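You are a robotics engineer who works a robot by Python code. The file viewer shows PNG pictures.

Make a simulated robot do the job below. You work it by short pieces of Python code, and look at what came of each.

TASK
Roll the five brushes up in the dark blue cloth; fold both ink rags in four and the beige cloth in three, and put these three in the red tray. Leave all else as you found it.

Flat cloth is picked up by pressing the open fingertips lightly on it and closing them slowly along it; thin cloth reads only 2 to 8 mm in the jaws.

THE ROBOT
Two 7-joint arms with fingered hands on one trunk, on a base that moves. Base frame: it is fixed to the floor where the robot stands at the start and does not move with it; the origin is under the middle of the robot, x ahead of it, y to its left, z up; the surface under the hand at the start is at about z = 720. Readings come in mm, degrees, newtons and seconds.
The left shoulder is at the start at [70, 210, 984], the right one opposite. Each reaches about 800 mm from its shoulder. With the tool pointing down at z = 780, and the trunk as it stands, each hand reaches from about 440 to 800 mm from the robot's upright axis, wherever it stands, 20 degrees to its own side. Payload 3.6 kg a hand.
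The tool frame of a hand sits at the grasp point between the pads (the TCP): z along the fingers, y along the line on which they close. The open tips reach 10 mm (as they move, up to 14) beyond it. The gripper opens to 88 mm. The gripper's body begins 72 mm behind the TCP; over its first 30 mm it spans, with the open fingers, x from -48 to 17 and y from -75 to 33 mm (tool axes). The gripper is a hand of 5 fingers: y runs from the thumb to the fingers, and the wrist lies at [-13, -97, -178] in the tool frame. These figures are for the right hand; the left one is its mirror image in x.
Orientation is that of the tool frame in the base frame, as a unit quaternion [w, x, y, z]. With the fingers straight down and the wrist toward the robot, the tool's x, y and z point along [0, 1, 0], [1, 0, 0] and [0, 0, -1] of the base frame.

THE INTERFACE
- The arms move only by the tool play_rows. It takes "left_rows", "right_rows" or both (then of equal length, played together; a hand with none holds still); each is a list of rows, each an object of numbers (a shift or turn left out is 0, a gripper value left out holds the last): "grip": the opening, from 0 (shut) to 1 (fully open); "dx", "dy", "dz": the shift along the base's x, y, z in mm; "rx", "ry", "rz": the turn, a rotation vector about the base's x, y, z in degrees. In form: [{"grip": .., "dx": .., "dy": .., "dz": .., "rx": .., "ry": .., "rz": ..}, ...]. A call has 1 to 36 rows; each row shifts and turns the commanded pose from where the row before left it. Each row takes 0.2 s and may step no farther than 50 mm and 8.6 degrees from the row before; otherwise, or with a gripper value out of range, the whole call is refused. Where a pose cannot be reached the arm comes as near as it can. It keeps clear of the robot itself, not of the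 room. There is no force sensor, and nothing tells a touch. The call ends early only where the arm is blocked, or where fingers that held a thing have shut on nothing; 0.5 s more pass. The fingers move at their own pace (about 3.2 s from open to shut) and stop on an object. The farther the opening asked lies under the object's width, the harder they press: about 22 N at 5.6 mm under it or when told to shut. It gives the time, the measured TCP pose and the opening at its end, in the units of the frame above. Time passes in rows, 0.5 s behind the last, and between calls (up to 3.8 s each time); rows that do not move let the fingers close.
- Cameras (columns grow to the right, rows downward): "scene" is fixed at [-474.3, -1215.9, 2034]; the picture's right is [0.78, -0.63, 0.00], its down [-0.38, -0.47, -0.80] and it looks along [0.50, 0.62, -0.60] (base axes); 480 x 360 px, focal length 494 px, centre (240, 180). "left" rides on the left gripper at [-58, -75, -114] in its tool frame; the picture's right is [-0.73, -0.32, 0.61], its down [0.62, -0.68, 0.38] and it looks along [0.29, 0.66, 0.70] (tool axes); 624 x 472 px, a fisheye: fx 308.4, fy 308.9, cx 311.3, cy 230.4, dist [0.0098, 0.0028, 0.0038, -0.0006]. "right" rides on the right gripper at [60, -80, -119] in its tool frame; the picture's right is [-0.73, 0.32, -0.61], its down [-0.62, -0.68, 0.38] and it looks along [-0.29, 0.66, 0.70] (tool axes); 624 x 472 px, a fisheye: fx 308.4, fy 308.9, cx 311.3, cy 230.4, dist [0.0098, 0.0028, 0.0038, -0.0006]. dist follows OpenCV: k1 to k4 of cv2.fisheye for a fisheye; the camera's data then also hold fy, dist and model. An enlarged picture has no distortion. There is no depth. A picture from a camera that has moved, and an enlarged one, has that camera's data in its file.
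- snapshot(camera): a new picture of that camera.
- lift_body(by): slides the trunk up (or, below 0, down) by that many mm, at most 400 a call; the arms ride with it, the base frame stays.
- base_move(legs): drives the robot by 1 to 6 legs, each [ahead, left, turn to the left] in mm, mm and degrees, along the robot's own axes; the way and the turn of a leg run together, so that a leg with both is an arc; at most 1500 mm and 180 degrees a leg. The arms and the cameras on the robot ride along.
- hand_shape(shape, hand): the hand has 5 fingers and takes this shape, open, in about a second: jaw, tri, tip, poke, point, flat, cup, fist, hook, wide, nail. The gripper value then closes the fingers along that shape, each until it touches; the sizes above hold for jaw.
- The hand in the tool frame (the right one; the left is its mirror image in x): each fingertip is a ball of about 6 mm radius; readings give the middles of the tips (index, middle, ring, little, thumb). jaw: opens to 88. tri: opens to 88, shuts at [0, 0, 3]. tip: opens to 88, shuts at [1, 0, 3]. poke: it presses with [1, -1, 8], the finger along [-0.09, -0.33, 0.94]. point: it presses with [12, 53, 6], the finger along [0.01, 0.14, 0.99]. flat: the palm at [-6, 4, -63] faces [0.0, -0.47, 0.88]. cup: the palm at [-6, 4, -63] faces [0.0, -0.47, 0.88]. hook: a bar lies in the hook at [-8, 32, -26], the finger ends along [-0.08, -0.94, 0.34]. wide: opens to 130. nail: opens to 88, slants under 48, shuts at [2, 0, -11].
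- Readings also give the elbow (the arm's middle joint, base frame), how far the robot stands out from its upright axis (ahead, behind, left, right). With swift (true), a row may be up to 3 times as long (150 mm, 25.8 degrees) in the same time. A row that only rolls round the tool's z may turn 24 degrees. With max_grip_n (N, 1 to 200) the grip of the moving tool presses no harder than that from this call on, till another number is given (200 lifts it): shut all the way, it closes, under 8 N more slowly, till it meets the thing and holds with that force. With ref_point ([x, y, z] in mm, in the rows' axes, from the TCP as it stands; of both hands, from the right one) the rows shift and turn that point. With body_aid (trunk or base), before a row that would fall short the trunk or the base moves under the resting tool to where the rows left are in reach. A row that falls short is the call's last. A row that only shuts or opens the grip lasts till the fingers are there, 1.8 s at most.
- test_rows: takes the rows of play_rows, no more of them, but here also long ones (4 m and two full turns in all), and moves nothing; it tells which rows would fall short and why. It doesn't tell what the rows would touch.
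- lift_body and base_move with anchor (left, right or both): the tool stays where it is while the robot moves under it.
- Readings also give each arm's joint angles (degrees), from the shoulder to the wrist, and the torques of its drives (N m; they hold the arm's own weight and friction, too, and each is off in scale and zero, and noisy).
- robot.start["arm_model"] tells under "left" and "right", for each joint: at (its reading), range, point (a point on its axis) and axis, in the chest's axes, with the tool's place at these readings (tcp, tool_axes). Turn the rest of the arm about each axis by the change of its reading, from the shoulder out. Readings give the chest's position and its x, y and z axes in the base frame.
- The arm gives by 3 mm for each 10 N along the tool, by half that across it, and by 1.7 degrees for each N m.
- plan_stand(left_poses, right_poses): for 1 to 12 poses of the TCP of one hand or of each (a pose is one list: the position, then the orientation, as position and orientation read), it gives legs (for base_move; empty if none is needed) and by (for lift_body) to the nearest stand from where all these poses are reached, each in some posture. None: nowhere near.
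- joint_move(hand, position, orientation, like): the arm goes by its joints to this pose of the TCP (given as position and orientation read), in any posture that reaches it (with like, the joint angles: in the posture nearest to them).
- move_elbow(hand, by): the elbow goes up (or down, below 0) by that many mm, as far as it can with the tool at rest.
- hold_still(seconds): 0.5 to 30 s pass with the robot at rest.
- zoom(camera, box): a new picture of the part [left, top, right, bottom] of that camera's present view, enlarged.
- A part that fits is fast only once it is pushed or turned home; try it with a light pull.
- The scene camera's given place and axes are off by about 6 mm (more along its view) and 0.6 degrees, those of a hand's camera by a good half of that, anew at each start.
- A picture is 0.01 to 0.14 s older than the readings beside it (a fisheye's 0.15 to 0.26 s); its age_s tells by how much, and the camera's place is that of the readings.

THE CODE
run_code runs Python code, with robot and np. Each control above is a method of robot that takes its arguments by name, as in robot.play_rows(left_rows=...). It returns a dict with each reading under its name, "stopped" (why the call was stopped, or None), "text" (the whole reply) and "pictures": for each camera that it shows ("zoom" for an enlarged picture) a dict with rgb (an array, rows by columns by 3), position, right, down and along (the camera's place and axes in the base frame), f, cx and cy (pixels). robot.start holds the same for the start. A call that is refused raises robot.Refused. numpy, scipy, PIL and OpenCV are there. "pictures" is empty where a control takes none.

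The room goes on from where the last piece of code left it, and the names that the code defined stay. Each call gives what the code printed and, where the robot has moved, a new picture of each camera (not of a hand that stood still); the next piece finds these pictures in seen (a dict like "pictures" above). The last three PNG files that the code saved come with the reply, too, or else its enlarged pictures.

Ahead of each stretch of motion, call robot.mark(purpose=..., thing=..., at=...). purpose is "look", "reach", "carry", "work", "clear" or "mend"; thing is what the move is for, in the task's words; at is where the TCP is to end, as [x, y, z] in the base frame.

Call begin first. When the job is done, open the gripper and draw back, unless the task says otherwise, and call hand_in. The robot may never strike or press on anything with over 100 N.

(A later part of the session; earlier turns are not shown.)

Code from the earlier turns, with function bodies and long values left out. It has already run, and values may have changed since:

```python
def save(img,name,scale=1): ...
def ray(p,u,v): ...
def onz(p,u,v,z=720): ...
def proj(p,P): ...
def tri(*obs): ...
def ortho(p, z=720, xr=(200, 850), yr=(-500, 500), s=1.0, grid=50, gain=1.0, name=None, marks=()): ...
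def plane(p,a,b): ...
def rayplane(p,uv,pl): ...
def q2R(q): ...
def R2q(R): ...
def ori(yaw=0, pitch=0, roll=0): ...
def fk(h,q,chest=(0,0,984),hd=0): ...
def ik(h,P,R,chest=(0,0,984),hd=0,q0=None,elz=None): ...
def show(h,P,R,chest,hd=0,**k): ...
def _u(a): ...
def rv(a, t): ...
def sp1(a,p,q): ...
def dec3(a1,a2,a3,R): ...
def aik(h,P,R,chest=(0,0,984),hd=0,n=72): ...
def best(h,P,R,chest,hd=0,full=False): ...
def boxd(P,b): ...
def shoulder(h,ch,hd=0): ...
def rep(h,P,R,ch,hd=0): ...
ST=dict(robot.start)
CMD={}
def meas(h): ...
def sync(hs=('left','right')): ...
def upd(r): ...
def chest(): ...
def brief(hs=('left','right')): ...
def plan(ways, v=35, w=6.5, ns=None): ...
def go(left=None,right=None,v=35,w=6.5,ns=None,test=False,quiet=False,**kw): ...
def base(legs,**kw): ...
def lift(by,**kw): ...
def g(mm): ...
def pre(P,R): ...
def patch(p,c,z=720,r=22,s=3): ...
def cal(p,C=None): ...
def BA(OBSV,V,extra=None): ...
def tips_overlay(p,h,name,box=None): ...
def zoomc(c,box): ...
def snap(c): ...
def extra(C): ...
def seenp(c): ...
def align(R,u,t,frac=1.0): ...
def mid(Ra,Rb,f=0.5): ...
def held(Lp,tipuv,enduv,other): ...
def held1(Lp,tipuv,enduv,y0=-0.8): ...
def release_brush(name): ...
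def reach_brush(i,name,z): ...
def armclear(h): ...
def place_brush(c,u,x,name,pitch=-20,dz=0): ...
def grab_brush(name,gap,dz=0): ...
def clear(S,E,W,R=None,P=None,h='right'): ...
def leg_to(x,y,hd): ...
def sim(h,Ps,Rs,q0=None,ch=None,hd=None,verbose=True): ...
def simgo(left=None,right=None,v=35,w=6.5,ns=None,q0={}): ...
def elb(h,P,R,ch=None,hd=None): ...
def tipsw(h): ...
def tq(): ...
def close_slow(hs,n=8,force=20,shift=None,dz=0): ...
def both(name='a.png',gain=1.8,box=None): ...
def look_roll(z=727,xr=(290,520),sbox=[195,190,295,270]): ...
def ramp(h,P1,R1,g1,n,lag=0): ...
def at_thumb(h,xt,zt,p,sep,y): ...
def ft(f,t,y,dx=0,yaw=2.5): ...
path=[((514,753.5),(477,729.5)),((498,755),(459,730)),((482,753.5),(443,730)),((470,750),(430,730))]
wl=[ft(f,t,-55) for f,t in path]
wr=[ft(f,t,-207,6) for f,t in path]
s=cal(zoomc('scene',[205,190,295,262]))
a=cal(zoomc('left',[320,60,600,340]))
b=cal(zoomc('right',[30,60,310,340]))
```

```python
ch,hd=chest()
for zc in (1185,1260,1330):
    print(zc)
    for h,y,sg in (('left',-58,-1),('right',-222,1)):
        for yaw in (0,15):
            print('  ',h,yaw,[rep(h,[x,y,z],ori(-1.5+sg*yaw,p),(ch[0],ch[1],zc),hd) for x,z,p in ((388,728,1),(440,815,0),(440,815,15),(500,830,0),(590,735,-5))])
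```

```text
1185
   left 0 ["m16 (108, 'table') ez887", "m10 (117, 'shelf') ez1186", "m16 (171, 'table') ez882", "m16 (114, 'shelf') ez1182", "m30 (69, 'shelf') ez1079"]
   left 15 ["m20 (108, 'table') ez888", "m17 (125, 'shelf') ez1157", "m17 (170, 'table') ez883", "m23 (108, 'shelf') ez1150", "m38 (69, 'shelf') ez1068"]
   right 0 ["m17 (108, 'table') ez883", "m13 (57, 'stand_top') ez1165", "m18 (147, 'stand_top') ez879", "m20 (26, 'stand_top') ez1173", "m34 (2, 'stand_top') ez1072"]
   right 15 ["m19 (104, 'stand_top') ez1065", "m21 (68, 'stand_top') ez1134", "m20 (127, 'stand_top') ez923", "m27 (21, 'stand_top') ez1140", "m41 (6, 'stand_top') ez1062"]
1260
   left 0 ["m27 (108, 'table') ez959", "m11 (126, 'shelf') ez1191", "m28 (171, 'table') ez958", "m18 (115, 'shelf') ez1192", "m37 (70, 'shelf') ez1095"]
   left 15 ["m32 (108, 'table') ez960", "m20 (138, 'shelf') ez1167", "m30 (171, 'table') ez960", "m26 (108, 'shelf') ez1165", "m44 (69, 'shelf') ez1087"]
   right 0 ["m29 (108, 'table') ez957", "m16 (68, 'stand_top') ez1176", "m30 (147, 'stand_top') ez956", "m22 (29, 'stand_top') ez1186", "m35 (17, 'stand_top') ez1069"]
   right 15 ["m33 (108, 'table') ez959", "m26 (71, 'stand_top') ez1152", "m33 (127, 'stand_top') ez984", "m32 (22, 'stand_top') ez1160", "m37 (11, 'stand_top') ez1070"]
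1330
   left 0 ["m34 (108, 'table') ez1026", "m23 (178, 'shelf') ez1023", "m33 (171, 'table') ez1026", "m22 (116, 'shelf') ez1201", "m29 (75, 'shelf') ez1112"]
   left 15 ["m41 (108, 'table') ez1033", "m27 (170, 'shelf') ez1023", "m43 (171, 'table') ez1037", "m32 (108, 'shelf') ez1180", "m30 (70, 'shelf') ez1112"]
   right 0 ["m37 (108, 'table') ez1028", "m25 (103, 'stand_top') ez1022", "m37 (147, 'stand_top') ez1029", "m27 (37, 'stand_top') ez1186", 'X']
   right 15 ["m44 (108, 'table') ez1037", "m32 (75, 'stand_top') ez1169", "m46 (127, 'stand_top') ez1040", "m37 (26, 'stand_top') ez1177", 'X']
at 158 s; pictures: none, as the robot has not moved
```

```python
robot.mark(purpose='reach',thing='near edge of the dark blue cloth',at=[390,-58,727])
PL,RL=CMD['left'];PR,RR=CMD['right']
go(left=[(PL+[-16,0,3],RL,g(33)),([405,-57,752],ori(0,14),g(28))],right=[(PR+[-16,0,3],RR,g(33)),([405,-218,752],ori(0,14),g(28))],ns=[2,3],max_grip_n=200)
lift(85,anchor='both')
Lp=cal(snap('left'));Rp_=cal(snap('right'))
save(np.vstack([ortho(Lp,z=721,xr=(320,480),yr=(-320,40),s=2.5,gain=1.8,grid=20),ortho(Rp_,z=721,xr=(320,480),yr=(-320,40),s=2.5,gain=1.8,grid=20)]),'a.png')
s=cal(zoomc('scene',[205,190,295,262])); ortho(s,z=729,xr=(340,560),yr=(-320,40),s=3,gain=1.9,grid=20,name='b.png')
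```

```text
t 159.3 stopped None base [18.9, -108.7, -5.0] chest z 1185.0
left [403.6 -57.1 752.1] off [-1.4 -0.1  0.1] ang 0.4 gap 28.5 elb [78.0, 181.0, 892.0] q [-12.  20. -42. 120. -34. -66.  57.]
right [ 403.8 -217.6  752.7] off [-1.2  0.4  0.7] ang 0.2 gap 27.6 elb [42.0, -419.0, 892.0] q [ -8.  21. -42. 118. -26. -60.  49.]
t 161.2 stopped None base [18.9, -108.7, -5.0] chest z 1268.4
left [403.6 -57.1 751.1] off [0. 0. 0.] ang 0.0 gap 28.3 elb [77.0, 168.0, 972.0] q [-11.  18. -42. 102. -42. -53.  68.]
right [ 404.1 -217.9  752.3] off [0. 0. 0.] ang 0.0 gap 27.6 elb [40.0, -403.0, 971.0] q [ -9.  18. -42. 101. -35. -46.  58.]
at 161 s; pictures: scene, right, left, a.png, b.png
```

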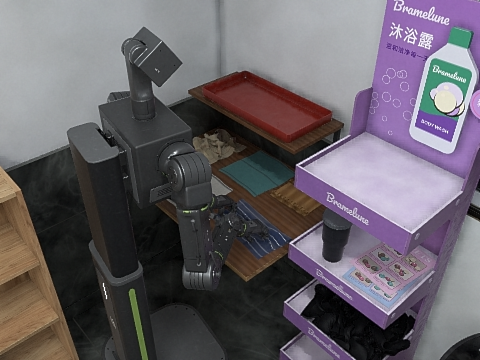

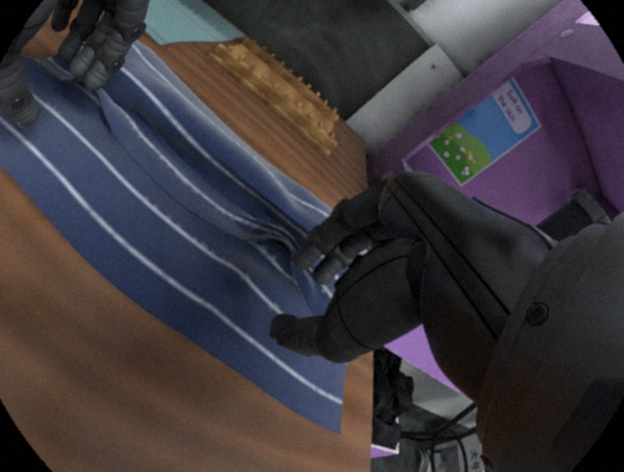

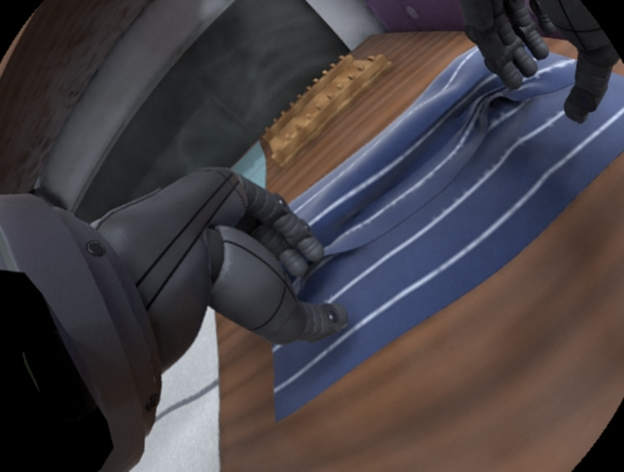

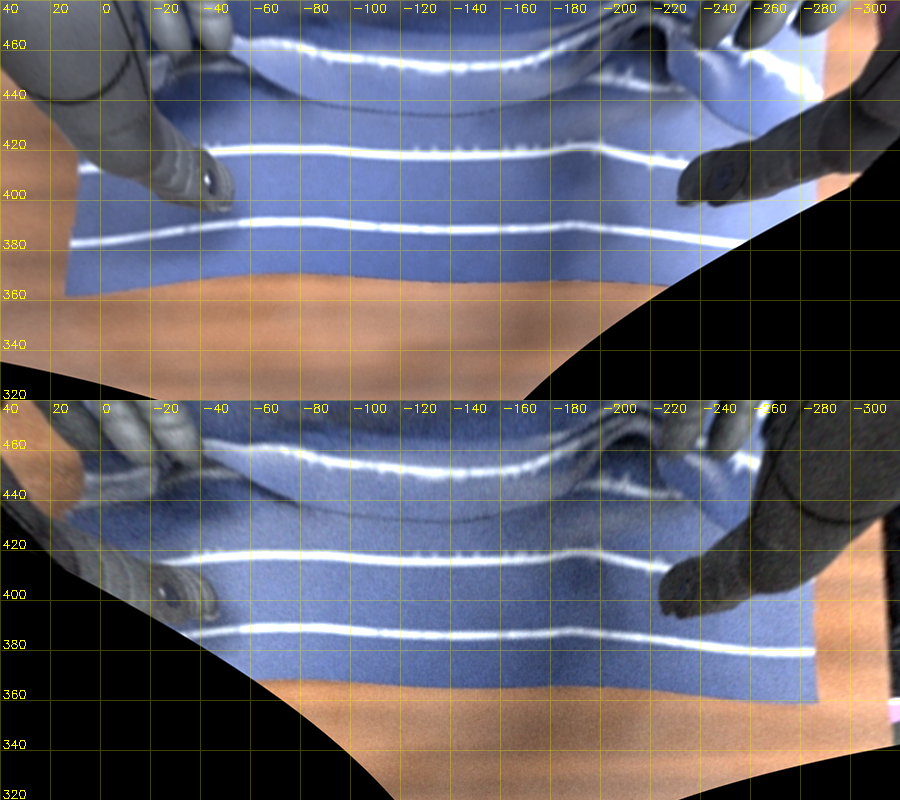

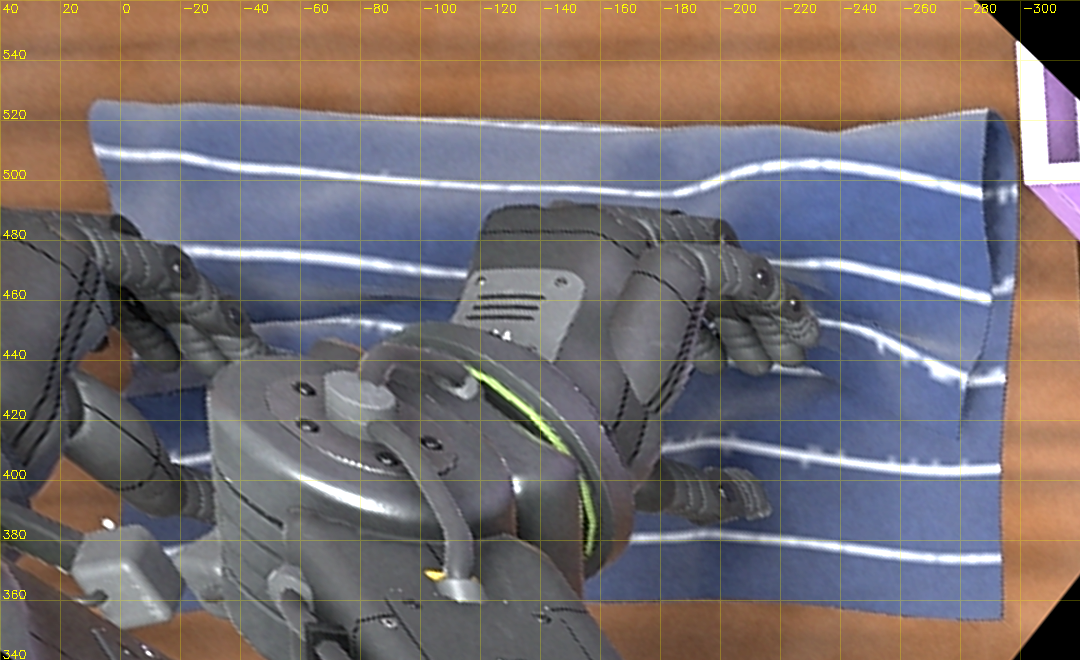

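```python
def safe_go(**k):
    try: return go(**k)
    except RuntimeError: return None
RLp,RRp=ori(-1.5,2),ori(-1.5,1.2)
go(left=[([392,-58,740],RLp,g(26)),([392,-58,727],),(None,)],right=[([387,-222,740],RRp,g(26)),([387,-222,726.8],),(None,)],ns=[3,3,2]); tq()
robot.mark(purpose='work',thing='near edge of the dark blue cloth',at=[392,-58,729])
safe_go(left=[(None,None,0)],right=[(None,None,0)],ns=[1],max_grip_n=7); tq(); print(ST['left_fingertips'],ST['right_fingertips'])
def grips(name='a.png'):
    a=zoomc('left',[220,190,420,390]); b=zoomc('right',[204,200,404,400]); c=zoomc('left',[470,20,624,170]); d=zoomc('right',[0,20,160,170])
    save(np.clip(np.vstack([np.hstack([a['rgb'],b['rgb']]),np.hstack([d['rgb'],c['rgb']])])*1.9,0,255),name,0.9)
grips()
```

```text
t 162.9 stopped None base [18.9, -108.7, -5.0] chest z 1268.7
left [391.3 -58.2 730.7] off [-0.7 -0.2  3.7] ang 0.3 gap 26.0 elb [95.0, 166.0, 970.0] q [ -8.  17. -42. 100. -25. -58.  58.]
right [ 386.9 -221.8  730.3] off [-0.1  0.2  3.5] ang 0.2 gap 27.1 elb [58.0, -404.0, 970.0] q [ -5.  18. -42.  99. -19. -55.  50.]
left tips [[411.6, -62.8, 728.3], [410.3, -49.8, 728.2], [411.9, -35.4, 730.0], [373.3, -57.3, 728.1]] tq [1.61, 0.76, 0.95, 2.84, 0.01, -0.16, -0.08]
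right tips [[406.6, -217.3, 727.2], [406.5, -231.2, 727.5], [405.2, -244.9, 730.6], [366.9, -221.5, 727.9]] tq [3.35, 0.39, 1.93, 3.74, -0.01, -0.46, -0.28]
t 165.1 stopped None base [19.0, -108.7, -5.0] chest z 1268.4
left [391.9 -58.9 730.9] off [-0.1 -0.9  3.9] ang 0.2 gap 0.0 elb [95.0, 166.0, 970.0] q [ -8.  17. -42. 100. -25. -58.  58.]
right [ 387.1 -221.6  730.7] off [0.1 0.4 3.9] ang 0.2 gap 0.0 elb [58.0, -404.0, 970.0] q [ -5.  18. -42.  99. -19. -55.  50.]
left tips [[395.6, -63.5, 726.2], [391.2, -47.9, 728.2], [391.4, -35.9, 729.8], [389.8, -58.8, 728.3]] tq [1.03, 0.79, 1.34, 2.23, -0.24, -0.26, -0.02]
right tips [[387.1, -215.0, 727.7], [384.9, -230.7, 726.2], [384.0, -245.1, 730.8], [382.3, -221.4, 727.6]] tq [2.9, 0.54, 2.33, 3.25, -0.21, -0.41, -0.22]
[[-4.5, 3.6, 4.8], [11.0, -1.0, 2.7], [23.0, -1.1, 1.0], [35.0, 0.2, -9.5], [0.1, -2.2, 2.5]] [[6.6, -0.2, 3.0], [-9.1, -2.1, 4.5], [-23.6, -2.5, -0.1], [-36.2, -0.1, -9.2], [0.1, -4.9, 3.0]]
at 165 s; pictures: scene, right, left, a.png
```

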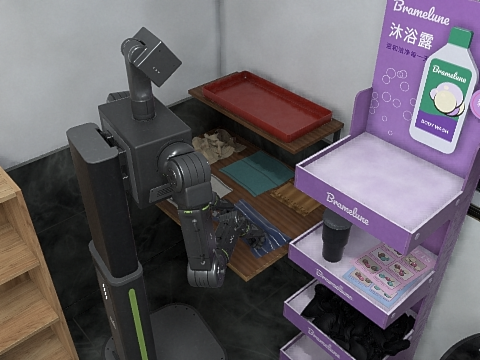

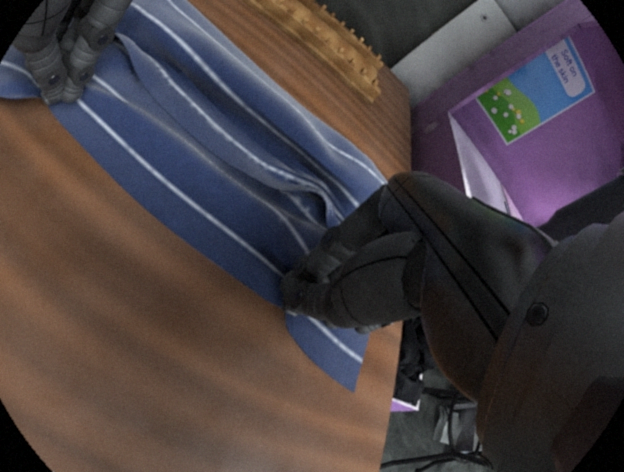

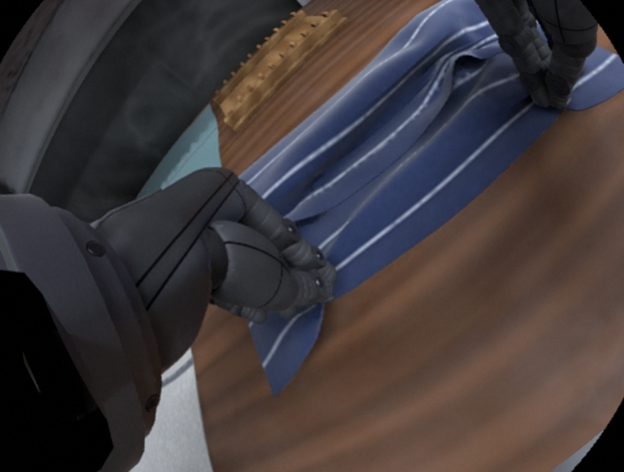

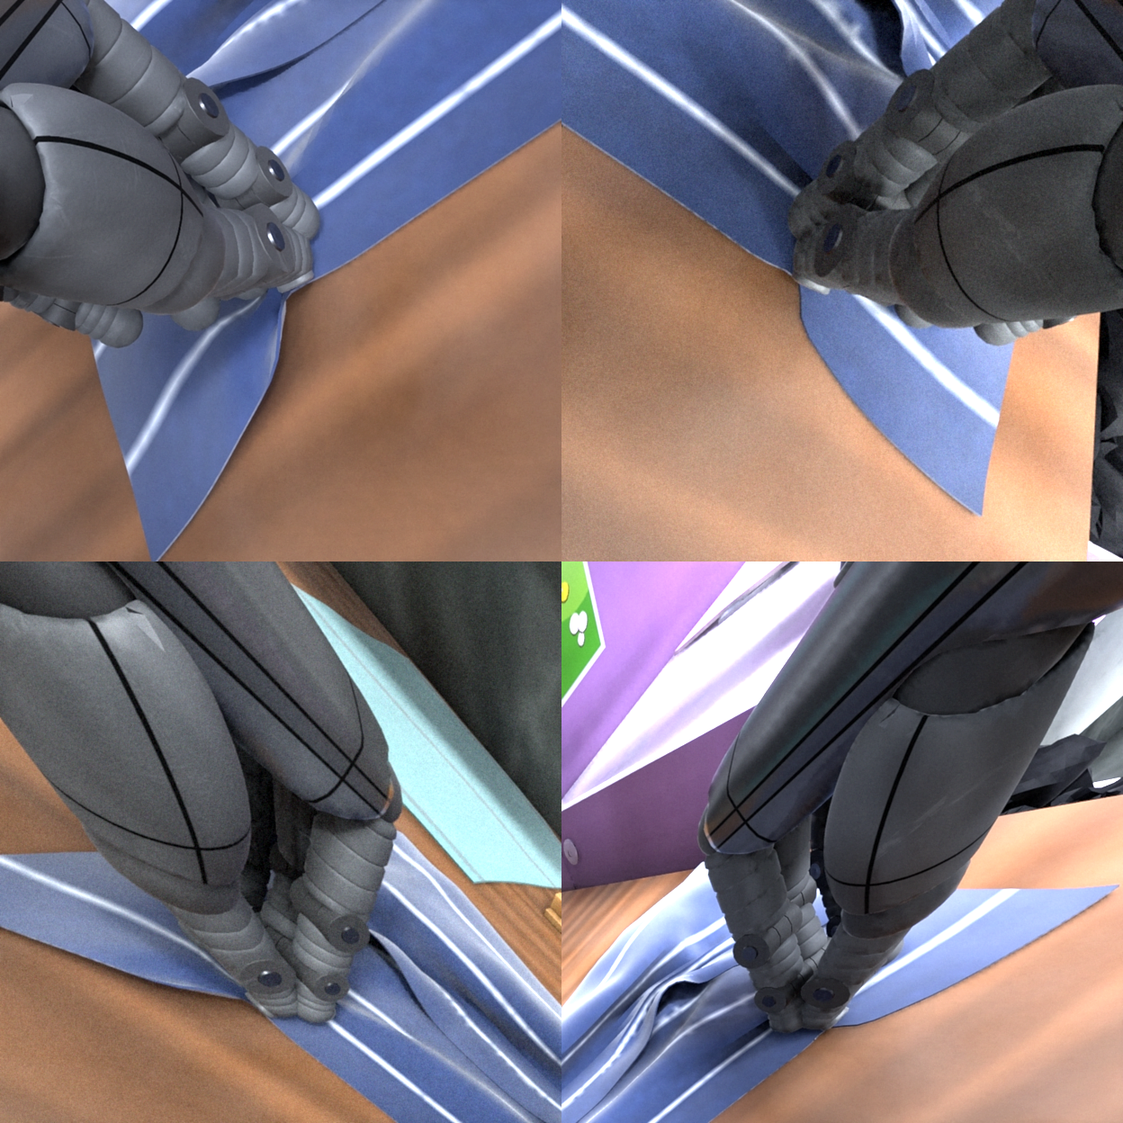

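```python
safe_go(left=[([393,-58,742],)],right=[([388,-222,742],)],ns=[3],max_grip_n=10); tq(); grips()
```

```text
t 166.3 stopped None base [18.9, -108.7, -5.0] chest z 1268.4
left [393.3 -57.5 743. ] off [0.3 0.5 1. ] ang 0.3 gap 0.0 elb [94.0, 169.0, 971.0] q [ -8.  18. -41. 103. -24. -60.  56.]
right [ 388.6 -222.1  742.8] off [ 0.6 -0.1  0.8] ang 0.3 gap 0.0 elb [57.0, -406.0, 971.0] q [ -6.  19. -42. 102. -18. -57.  49.]
left tips [[398.0, -63.6, 739.3], [391.7, -48.2, 739.6], [392.8, -34.1, 742.8], [393.0, -57.2, 741.0]] tq [2.35, -0.4, 0.98, 5.62, -0.51, 0.18, -0.02]
right tips [[392.1, -217.8, 738.7], [391.2, -230.8, 738.7], [389.8, -245.0, 743.1], [384.7, -223.3, 739.6]] tq [4.21, -0.17, 2.43, 6.42, -0.3, -0.04, -0.21]
at 168 s; pictures: scene, right, left, a.png
```

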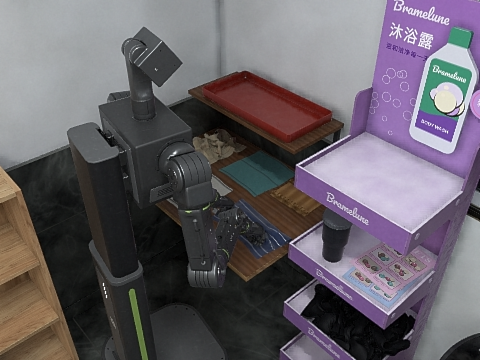

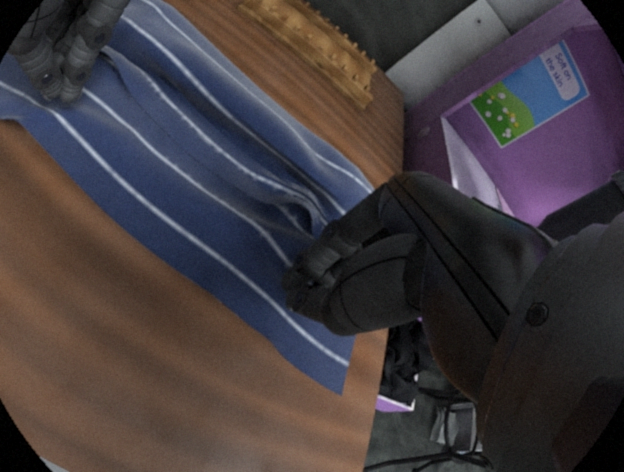

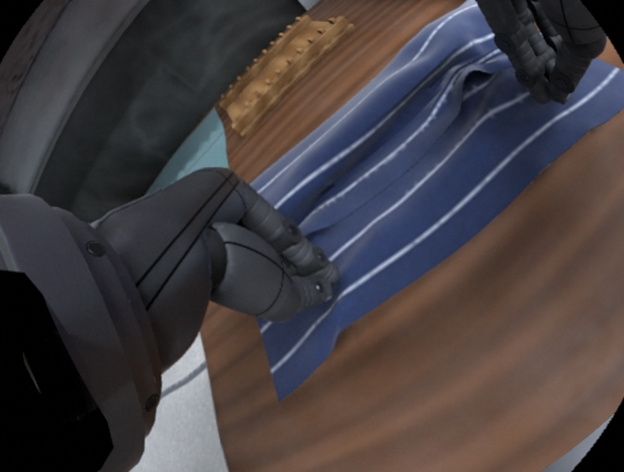

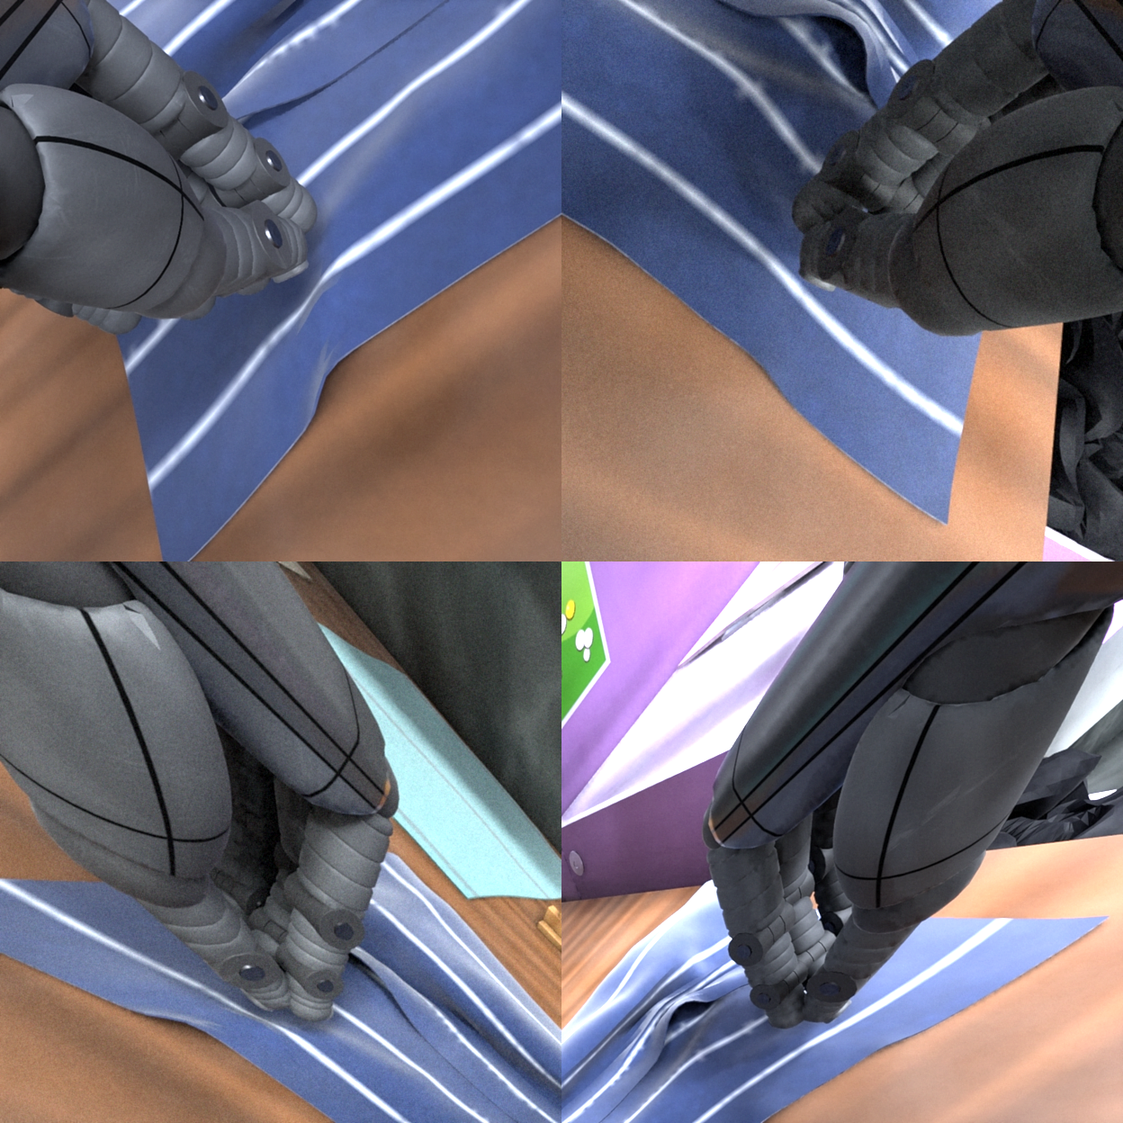

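```python
robot.mark(purpose='mend',thing='near edge of the dark blue cloth',at=[400,-58,727])
RLp,RRp=ori(-1.5,-0.5),ori(-1.5,-0.5)
go(left=[([400,-62,740],RLp,g(32)),(None,)],right=[([395,-222,740],RRp,g(32)),(None,)],ns=[5,1],max_grip_n=200); tq()
Lp=cal(snap('left'));Rp_=cal(snap('right'))
save(np.vstack([ortho(Lp,z=721,xr=(340,490),yr=(-320,40),s=3,gain=1.8,grid=10),ortho(Rp_,z=721,xr=(340,490),yr=(-320,40),s=3,gain=1.8,grid=10)]),'a.png')
c=cal(zoomc('left',[500,40,624,160])); d=cal(zoomc('right',[0,40,124,160])); save(np.clip(np.hstack([d['rgb'],c['rgb']])*2.0,0,255),'b.png')
```

```text
t 169.8 stopped None base [18.9, -108.7, -5.0] chest z 1268.4
left [400.5 -61.7 740.9] off [0.5 0.3 0.9] ang 0.3 gap 31.7 elb [106.0, 162.0, 969.0] q [ -6.  17. -41. 102. -20. -62.  54.]
right [ 395.2 -222.   740.8] off [0.2 0.  0.8] ang 0.1 gap 31.1 elb [68.0, -404.0, 970.0] q [ -4.  18. -42. 100. -15. -59.  48.]
left tips [[422.9, -67.1, 736.2], [423.0, -52.1, 736.8], [422.7, -39.3, 741.1], [377.5, -61.4, 739.2]] tq [3.75, -0.63, 1.52, 4.88, -0.34, 0.18, -0.05]
right tips [[416.4, -217.0, 737.7], [417.0, -232.3, 736.7], [416.5, -245.1, 740.7], [373.1, -221.2, 737.6]] tq [5.21, -1.34, 2.42, 6.1, -0.3, -0.02, -0.16]
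at 170 s; pictures: scene, right, left, a.png, b.png
```

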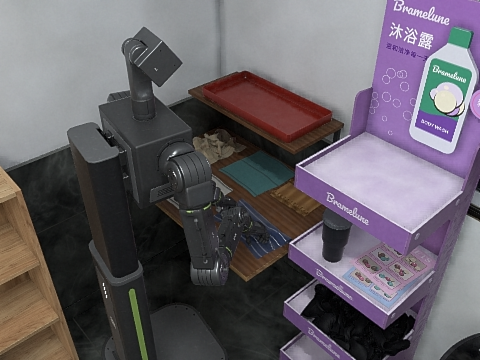

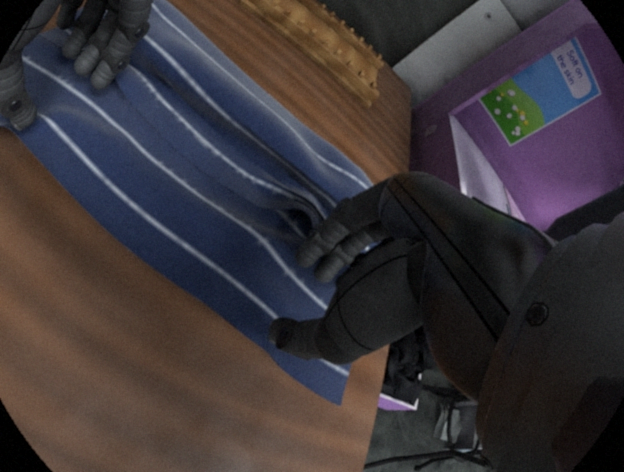

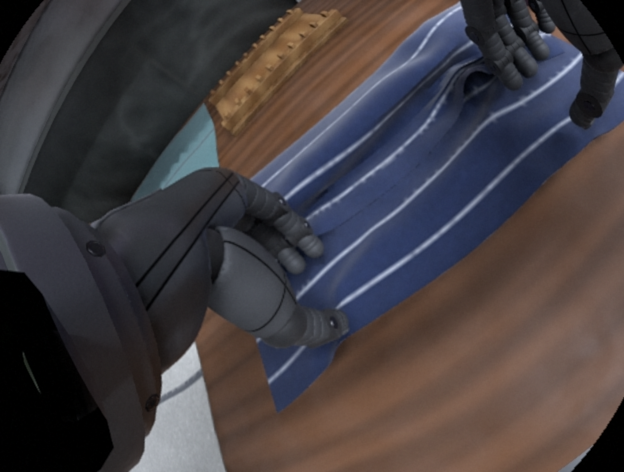

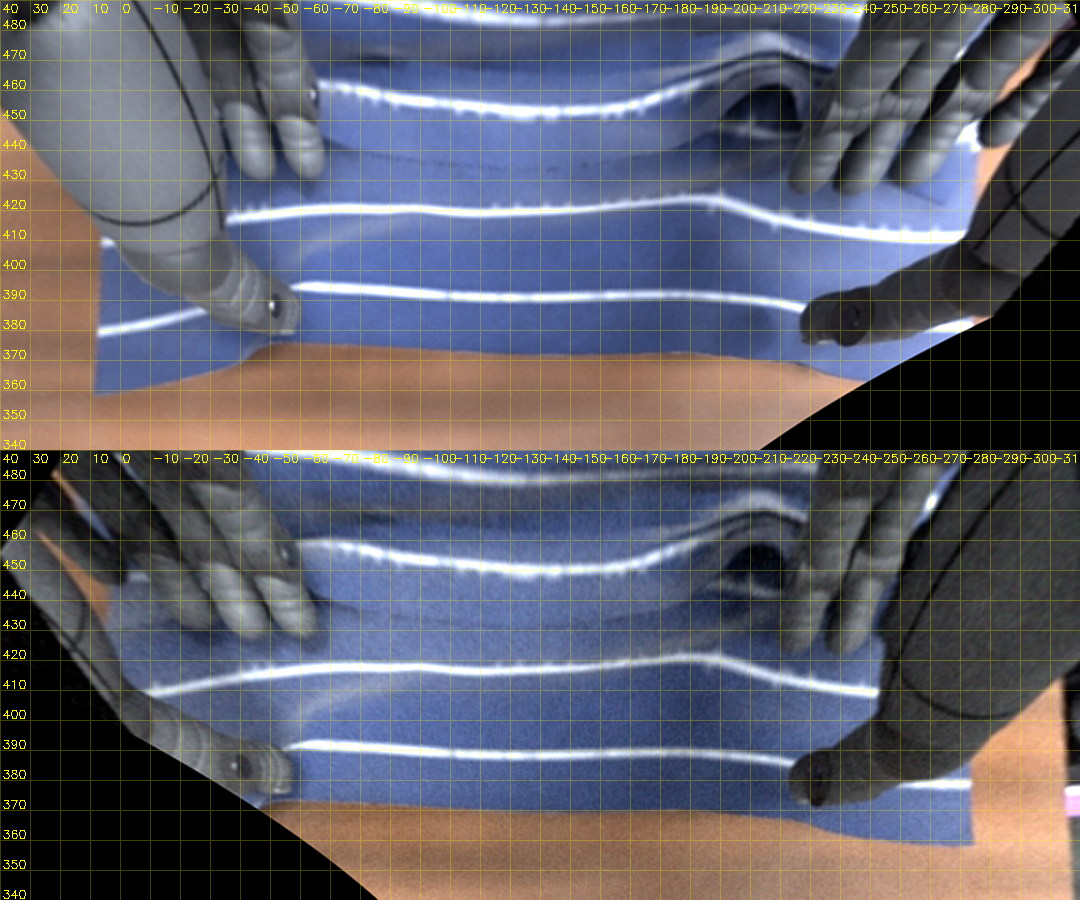

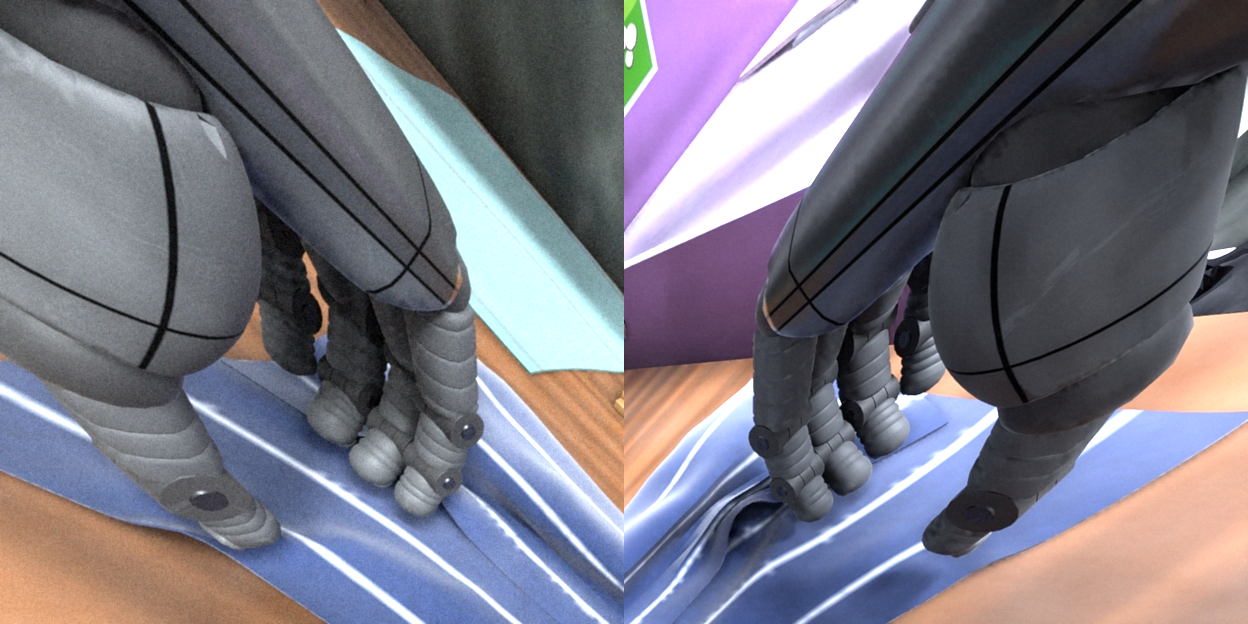

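```python
go(left=[([401.5,-62,731],),([401.5,-62,724.5],),(None,)],right=[([394.5,-222,731],),([394.5,-222,724.3],),(None,)],ns=[2,2,2]); tq()
robot.mark(purpose='work',thing='near edge of the dark blue cloth',at=[401,-62,729])
safe_go(left=[(None,None,0)],right=[(None,None,0)],ns=[1],max_grip_n=7); tq(); print(ST['left_fingertips'],ST['right_fingertips'])
grips()
```

```text
t 171.2 stopped None base [18.9, -108.7, -5.0] chest z 1270.4
left [402.3 -62.3 730.3] off [ 0.8 -0.3  5.8] ang 0.5 gap 32.7 elb [110.0, 160.0, 970.0] q [ -5.  17. -42.  98. -21. -60.  56.]
right [ 395.  -221.5  730. ] off [0.5 0.5 5.7] ang 0.3 gap 32.7 elb [68.0, -400.0, 971.0] q [ -4.  17. -42.  97. -16. -56.  48.]
left tips [[424.7, -67.6, 727.7], [425.1, -54.1, 727.4], [424.5, -39.9, 730.7], [379.3, -62.0, 728.3]] tq [-0.84, 0.87, 0.26, 1.25, 0.6, -0.5, -0.06]
right tips [[416.2, -216.5, 727.0], [417.2, -231.5, 727.5], [416.3, -244.6, 730.0], [373.7, -220.6, 727.8]] tq [0.93, 0.53, 0.92, 2.02, 0.59, -0.84, -0.26]
t 173.9 stopped None base [18.9, -108.7, -5.0] chest z 1270.3
left [400.6 -63.3 731.2] off [-0.9 -1.3  6.7] ang 0.0 gap 0.0 elb [111.0, 160.0, 970.0] q [ -5.  17. -42.  98. -20. -60.  56.]
right [ 393.3 -221.   729.7] off [-1.2  1.   5.4] ang 0.2 gap 0.0 elb [68.0, -400.0, 971.0] q [ -4.  17. -42.  97. -16. -56.  48.]
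left tips [[402.4, -67.8, 728.3], [401.1, -54.3, 726.9], [399.4, -40.7, 730.8], [392.0, -61.9, 726.1]] tq [0.36, 1.37, 1.4, 0.42, -0.11, -0.44, -0.07]
right tips [[392.9, -216.6, 725.9], [391.9, -230.2, 726.5], [390.7, -245.0, 729.2], [381.2, -220.3, 728.4]] tq [2.96, 0.6, 2.35, 2.74, -0.08, -0.66, -0.29]
[[-4.5, 1.9, 2.9], [9.0, 0.3, 4.3], [22.6, -1.8, 0.4], [35.4, 0.2, -9.6], [1.2, -8.6, 5.2]] [[4.4, -0.5, 3.8], [-9.2, -1.1, 3.2], [-24.1, -2.0, 0.5], [-34.6, 0.3, -10.1], [0.4, -12.1, 1.4]]
at 174 s; pictures: scene, right, left, a.png
```

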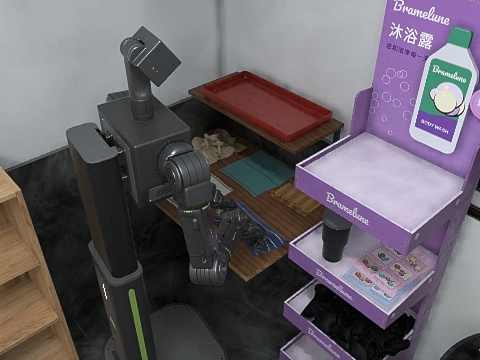

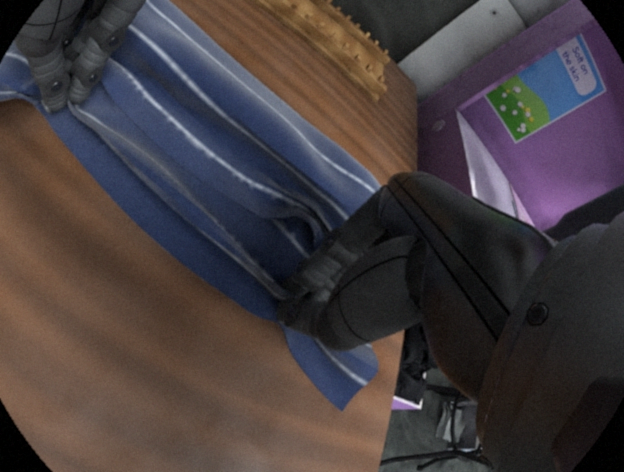

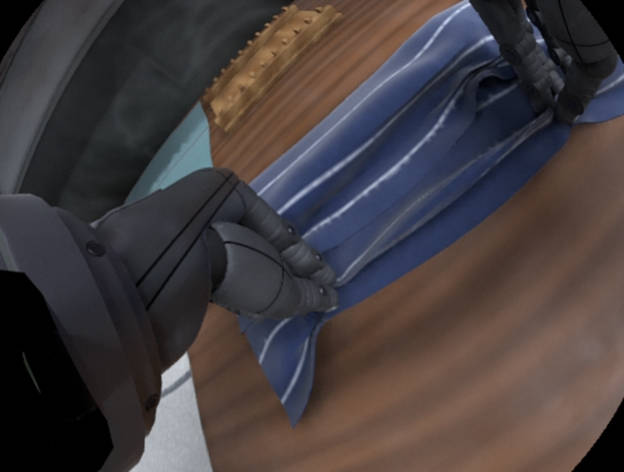

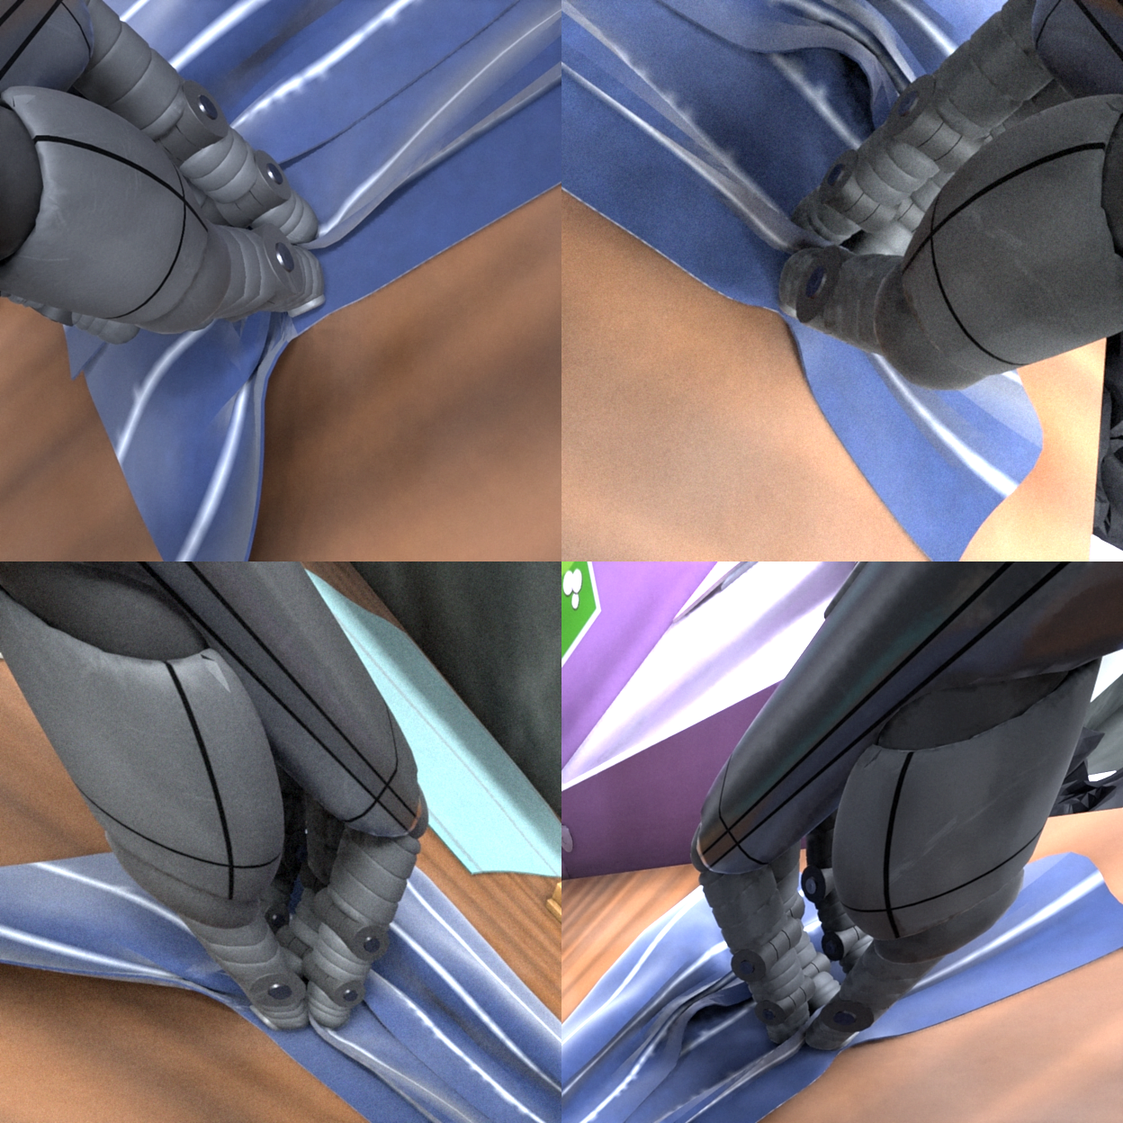

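```python
robot.mark(purpose='work',thing='tail of the dark blue cloth',at=[412,-62,785])
safe_go(left=[([401,-62,738],),([410,-62,778],)],right=[([394,-222,738],),([403,-222,778],)],ns=[2,5],max_grip_n=10); tq()
grips(); s=cal(zoomc('scene',[205,185,300,262])); save(np.clip(s['rgb']*1.7,0,255),'b.png',2); ortho(s,z=729,xr=(340,560),yr=(-320,40),s=3,gain=1.9,grid=20,name='c.png')
```

```text
t 176.1 stopped None base [18.9, -108.7, -5.0] chest z 1269.7
left [410.1 -62.2 778.7] off [ 0.1 -0.2  0.7] ang 0.3 gap 0.0 elb [115.0, 166.0, 971.0] q [ -4.  18. -40. 108. -17. -69.  51.]
right [ 403.1 -222.   778.8] off [0.1 0.  0.8] ang 0.1 gap 0.0 elb [75.0, -410.0, 973.0] q [ -2.  19. -41. 107. -12. -66.  45.]
left tips [[412.6, -67.3, 774.1], [411.0, -54.4, 774.7], [408.8, -39.6, 778.4], [402.8, -61.8, 774.8]] tq [4.23, -0.4, 1.78, 5.21, -0.45, 0.25, -0.02]
right tips [[402.9, -213.8, 775.4], [399.9, -230.7, 776.0], [400.5, -246.0, 778.4], [394.1, -221.1, 775.5]] tq [5.73, -1.14, 2.51, 6.44, -0.29, 0.01, -0.22]
at 177 s; pictures: scene, right, left, a.png, b.png, c.png
```

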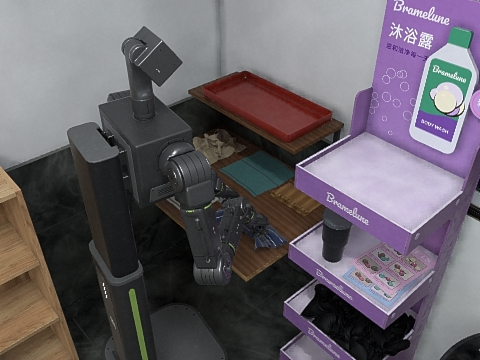

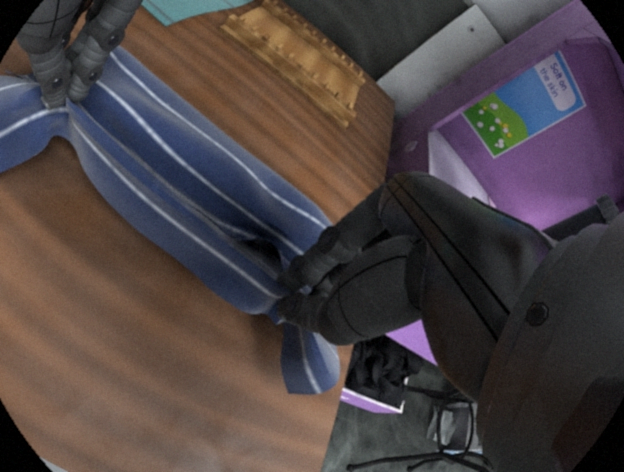

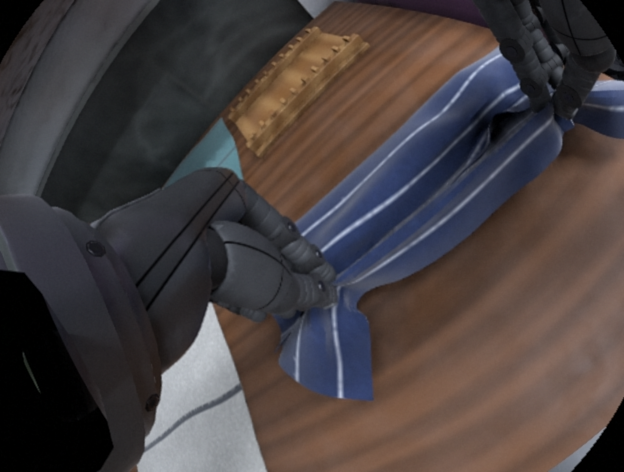

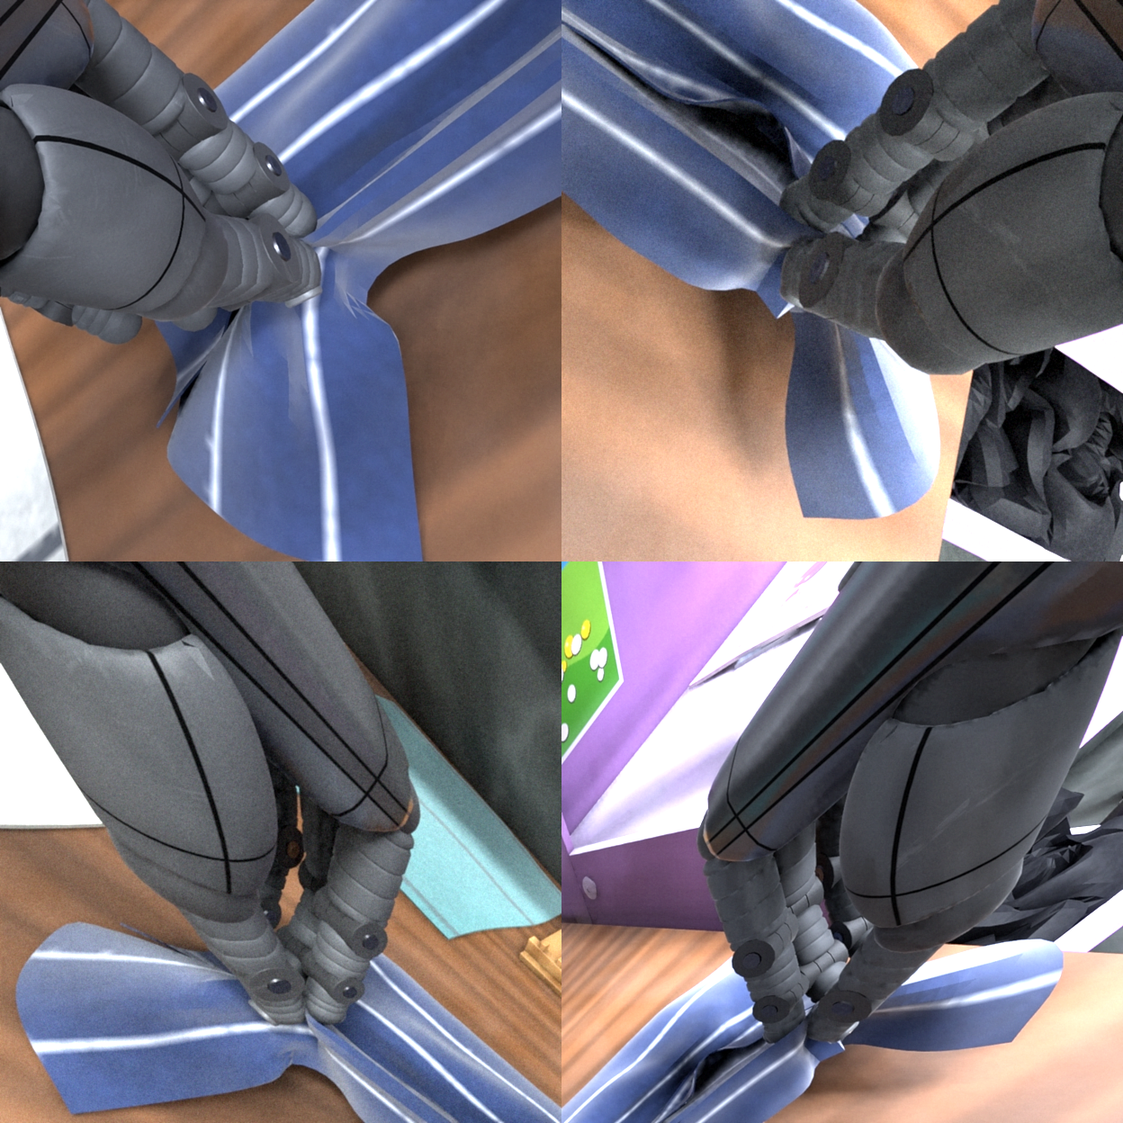

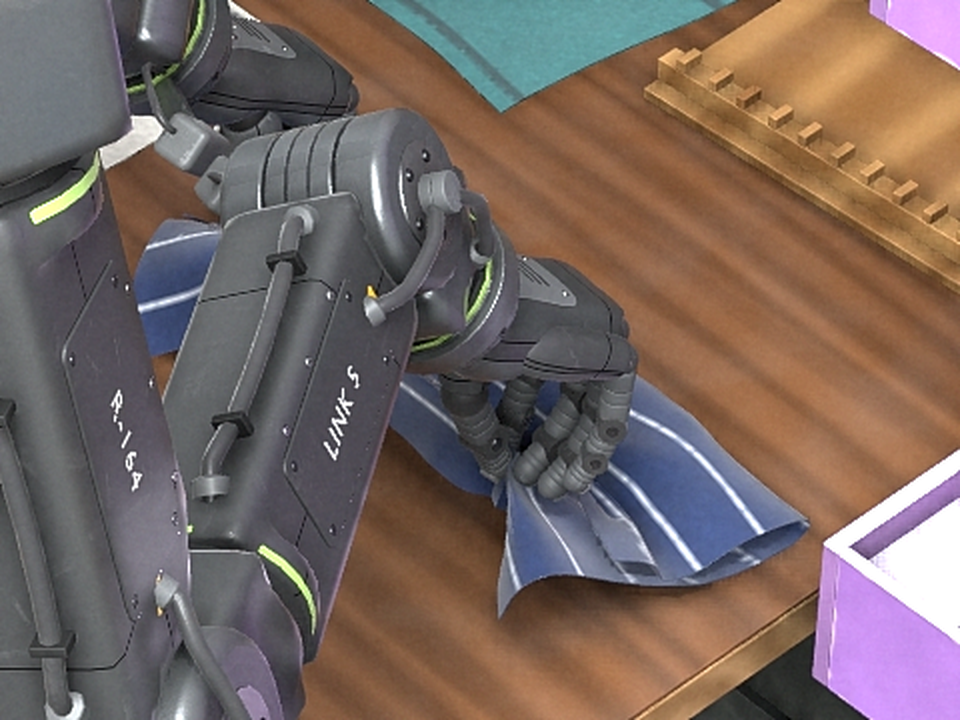

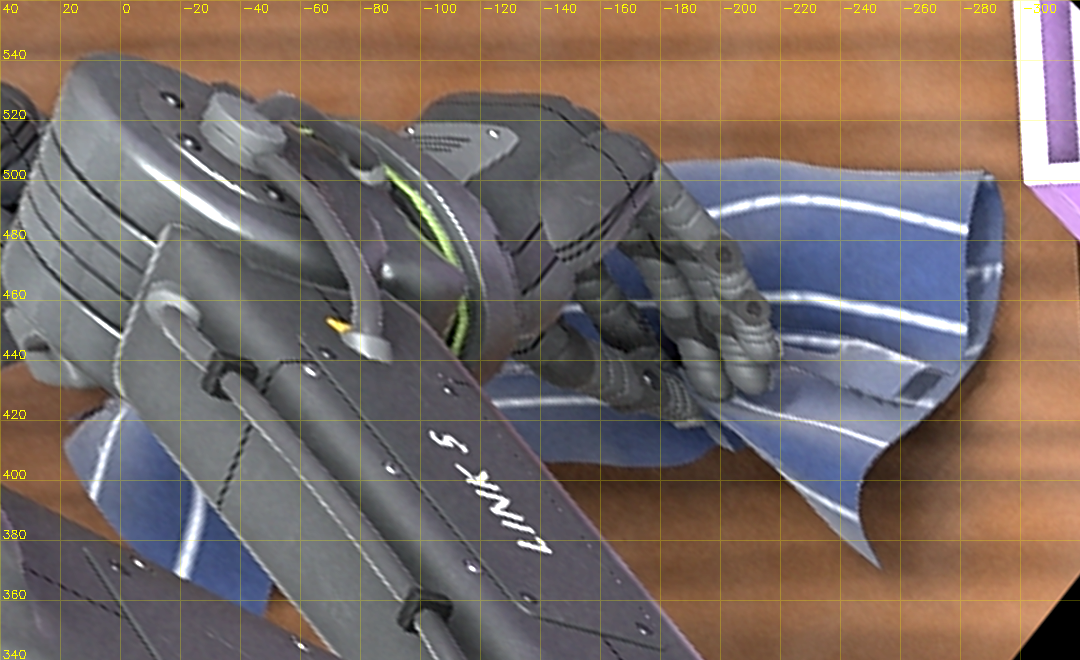

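```python
safe_go(left=[([428,-62,812],)],right=[([422,-222,812],)],ns=[6]); tq()
def look2(sbox=[205,180,300,257],xr=(380,600)):
    a=cal(zoomc('left',[250,60,624,420])); b=cal(zoomc('right',[0,60,374,420])); save(np.clip(np.hstack([a['rgb'],b['rgb']])*1.8,0,255),'a.png',1.2)
    s=cal(zoomc('scene',sbox)); save(np.clip(s['rgb']*1.7,0,255),'b.png',2); ortho(s,z=729,xr=xr,yr=(-320,40),s=3,gain=1.9,grid=20,name='c.png')
look2()
```

```text
t 178.3 stopped None base [18.9, -108.7, -5.0] chest z 1269.7
left [428.4 -61.9 812.8] off [0.4 0.1 0.8] ang 0.3 gap 0.0 elb [131.0, 164.0, 971.0] q [ -1.  17. -39. 112. -14. -74.  48.]
right [ 422.2 -222.1  813. ] off [ 0.2 -0.1  1. ] ang 0.1 gap 0.0 elb [93.0, -409.0, 973.0] q [  1.  18. -40. 111.  -9. -71.  42.]
left tips [[430.9, -67.0, 808.2], [429.3, -54.1, 808.8], [427.1, -39.3, 812.5], [421.1, -61.5, 808.9]] tq [4.68, -0.43, 1.85, 5.35, -0.4, 0.21, -0.01]
right tips [[422.0, -213.9, 809.6], [419.0, -230.8, 810.2], [419.6, -246.1, 812.6], [413.2, -221.2, 809.7]] tq [6.44, -0.98, 2.85, 6.53, -0.25, -0.02, -0.2]
at 181 s; pictures: scene, right, left, a.png, b.png, c.png
```

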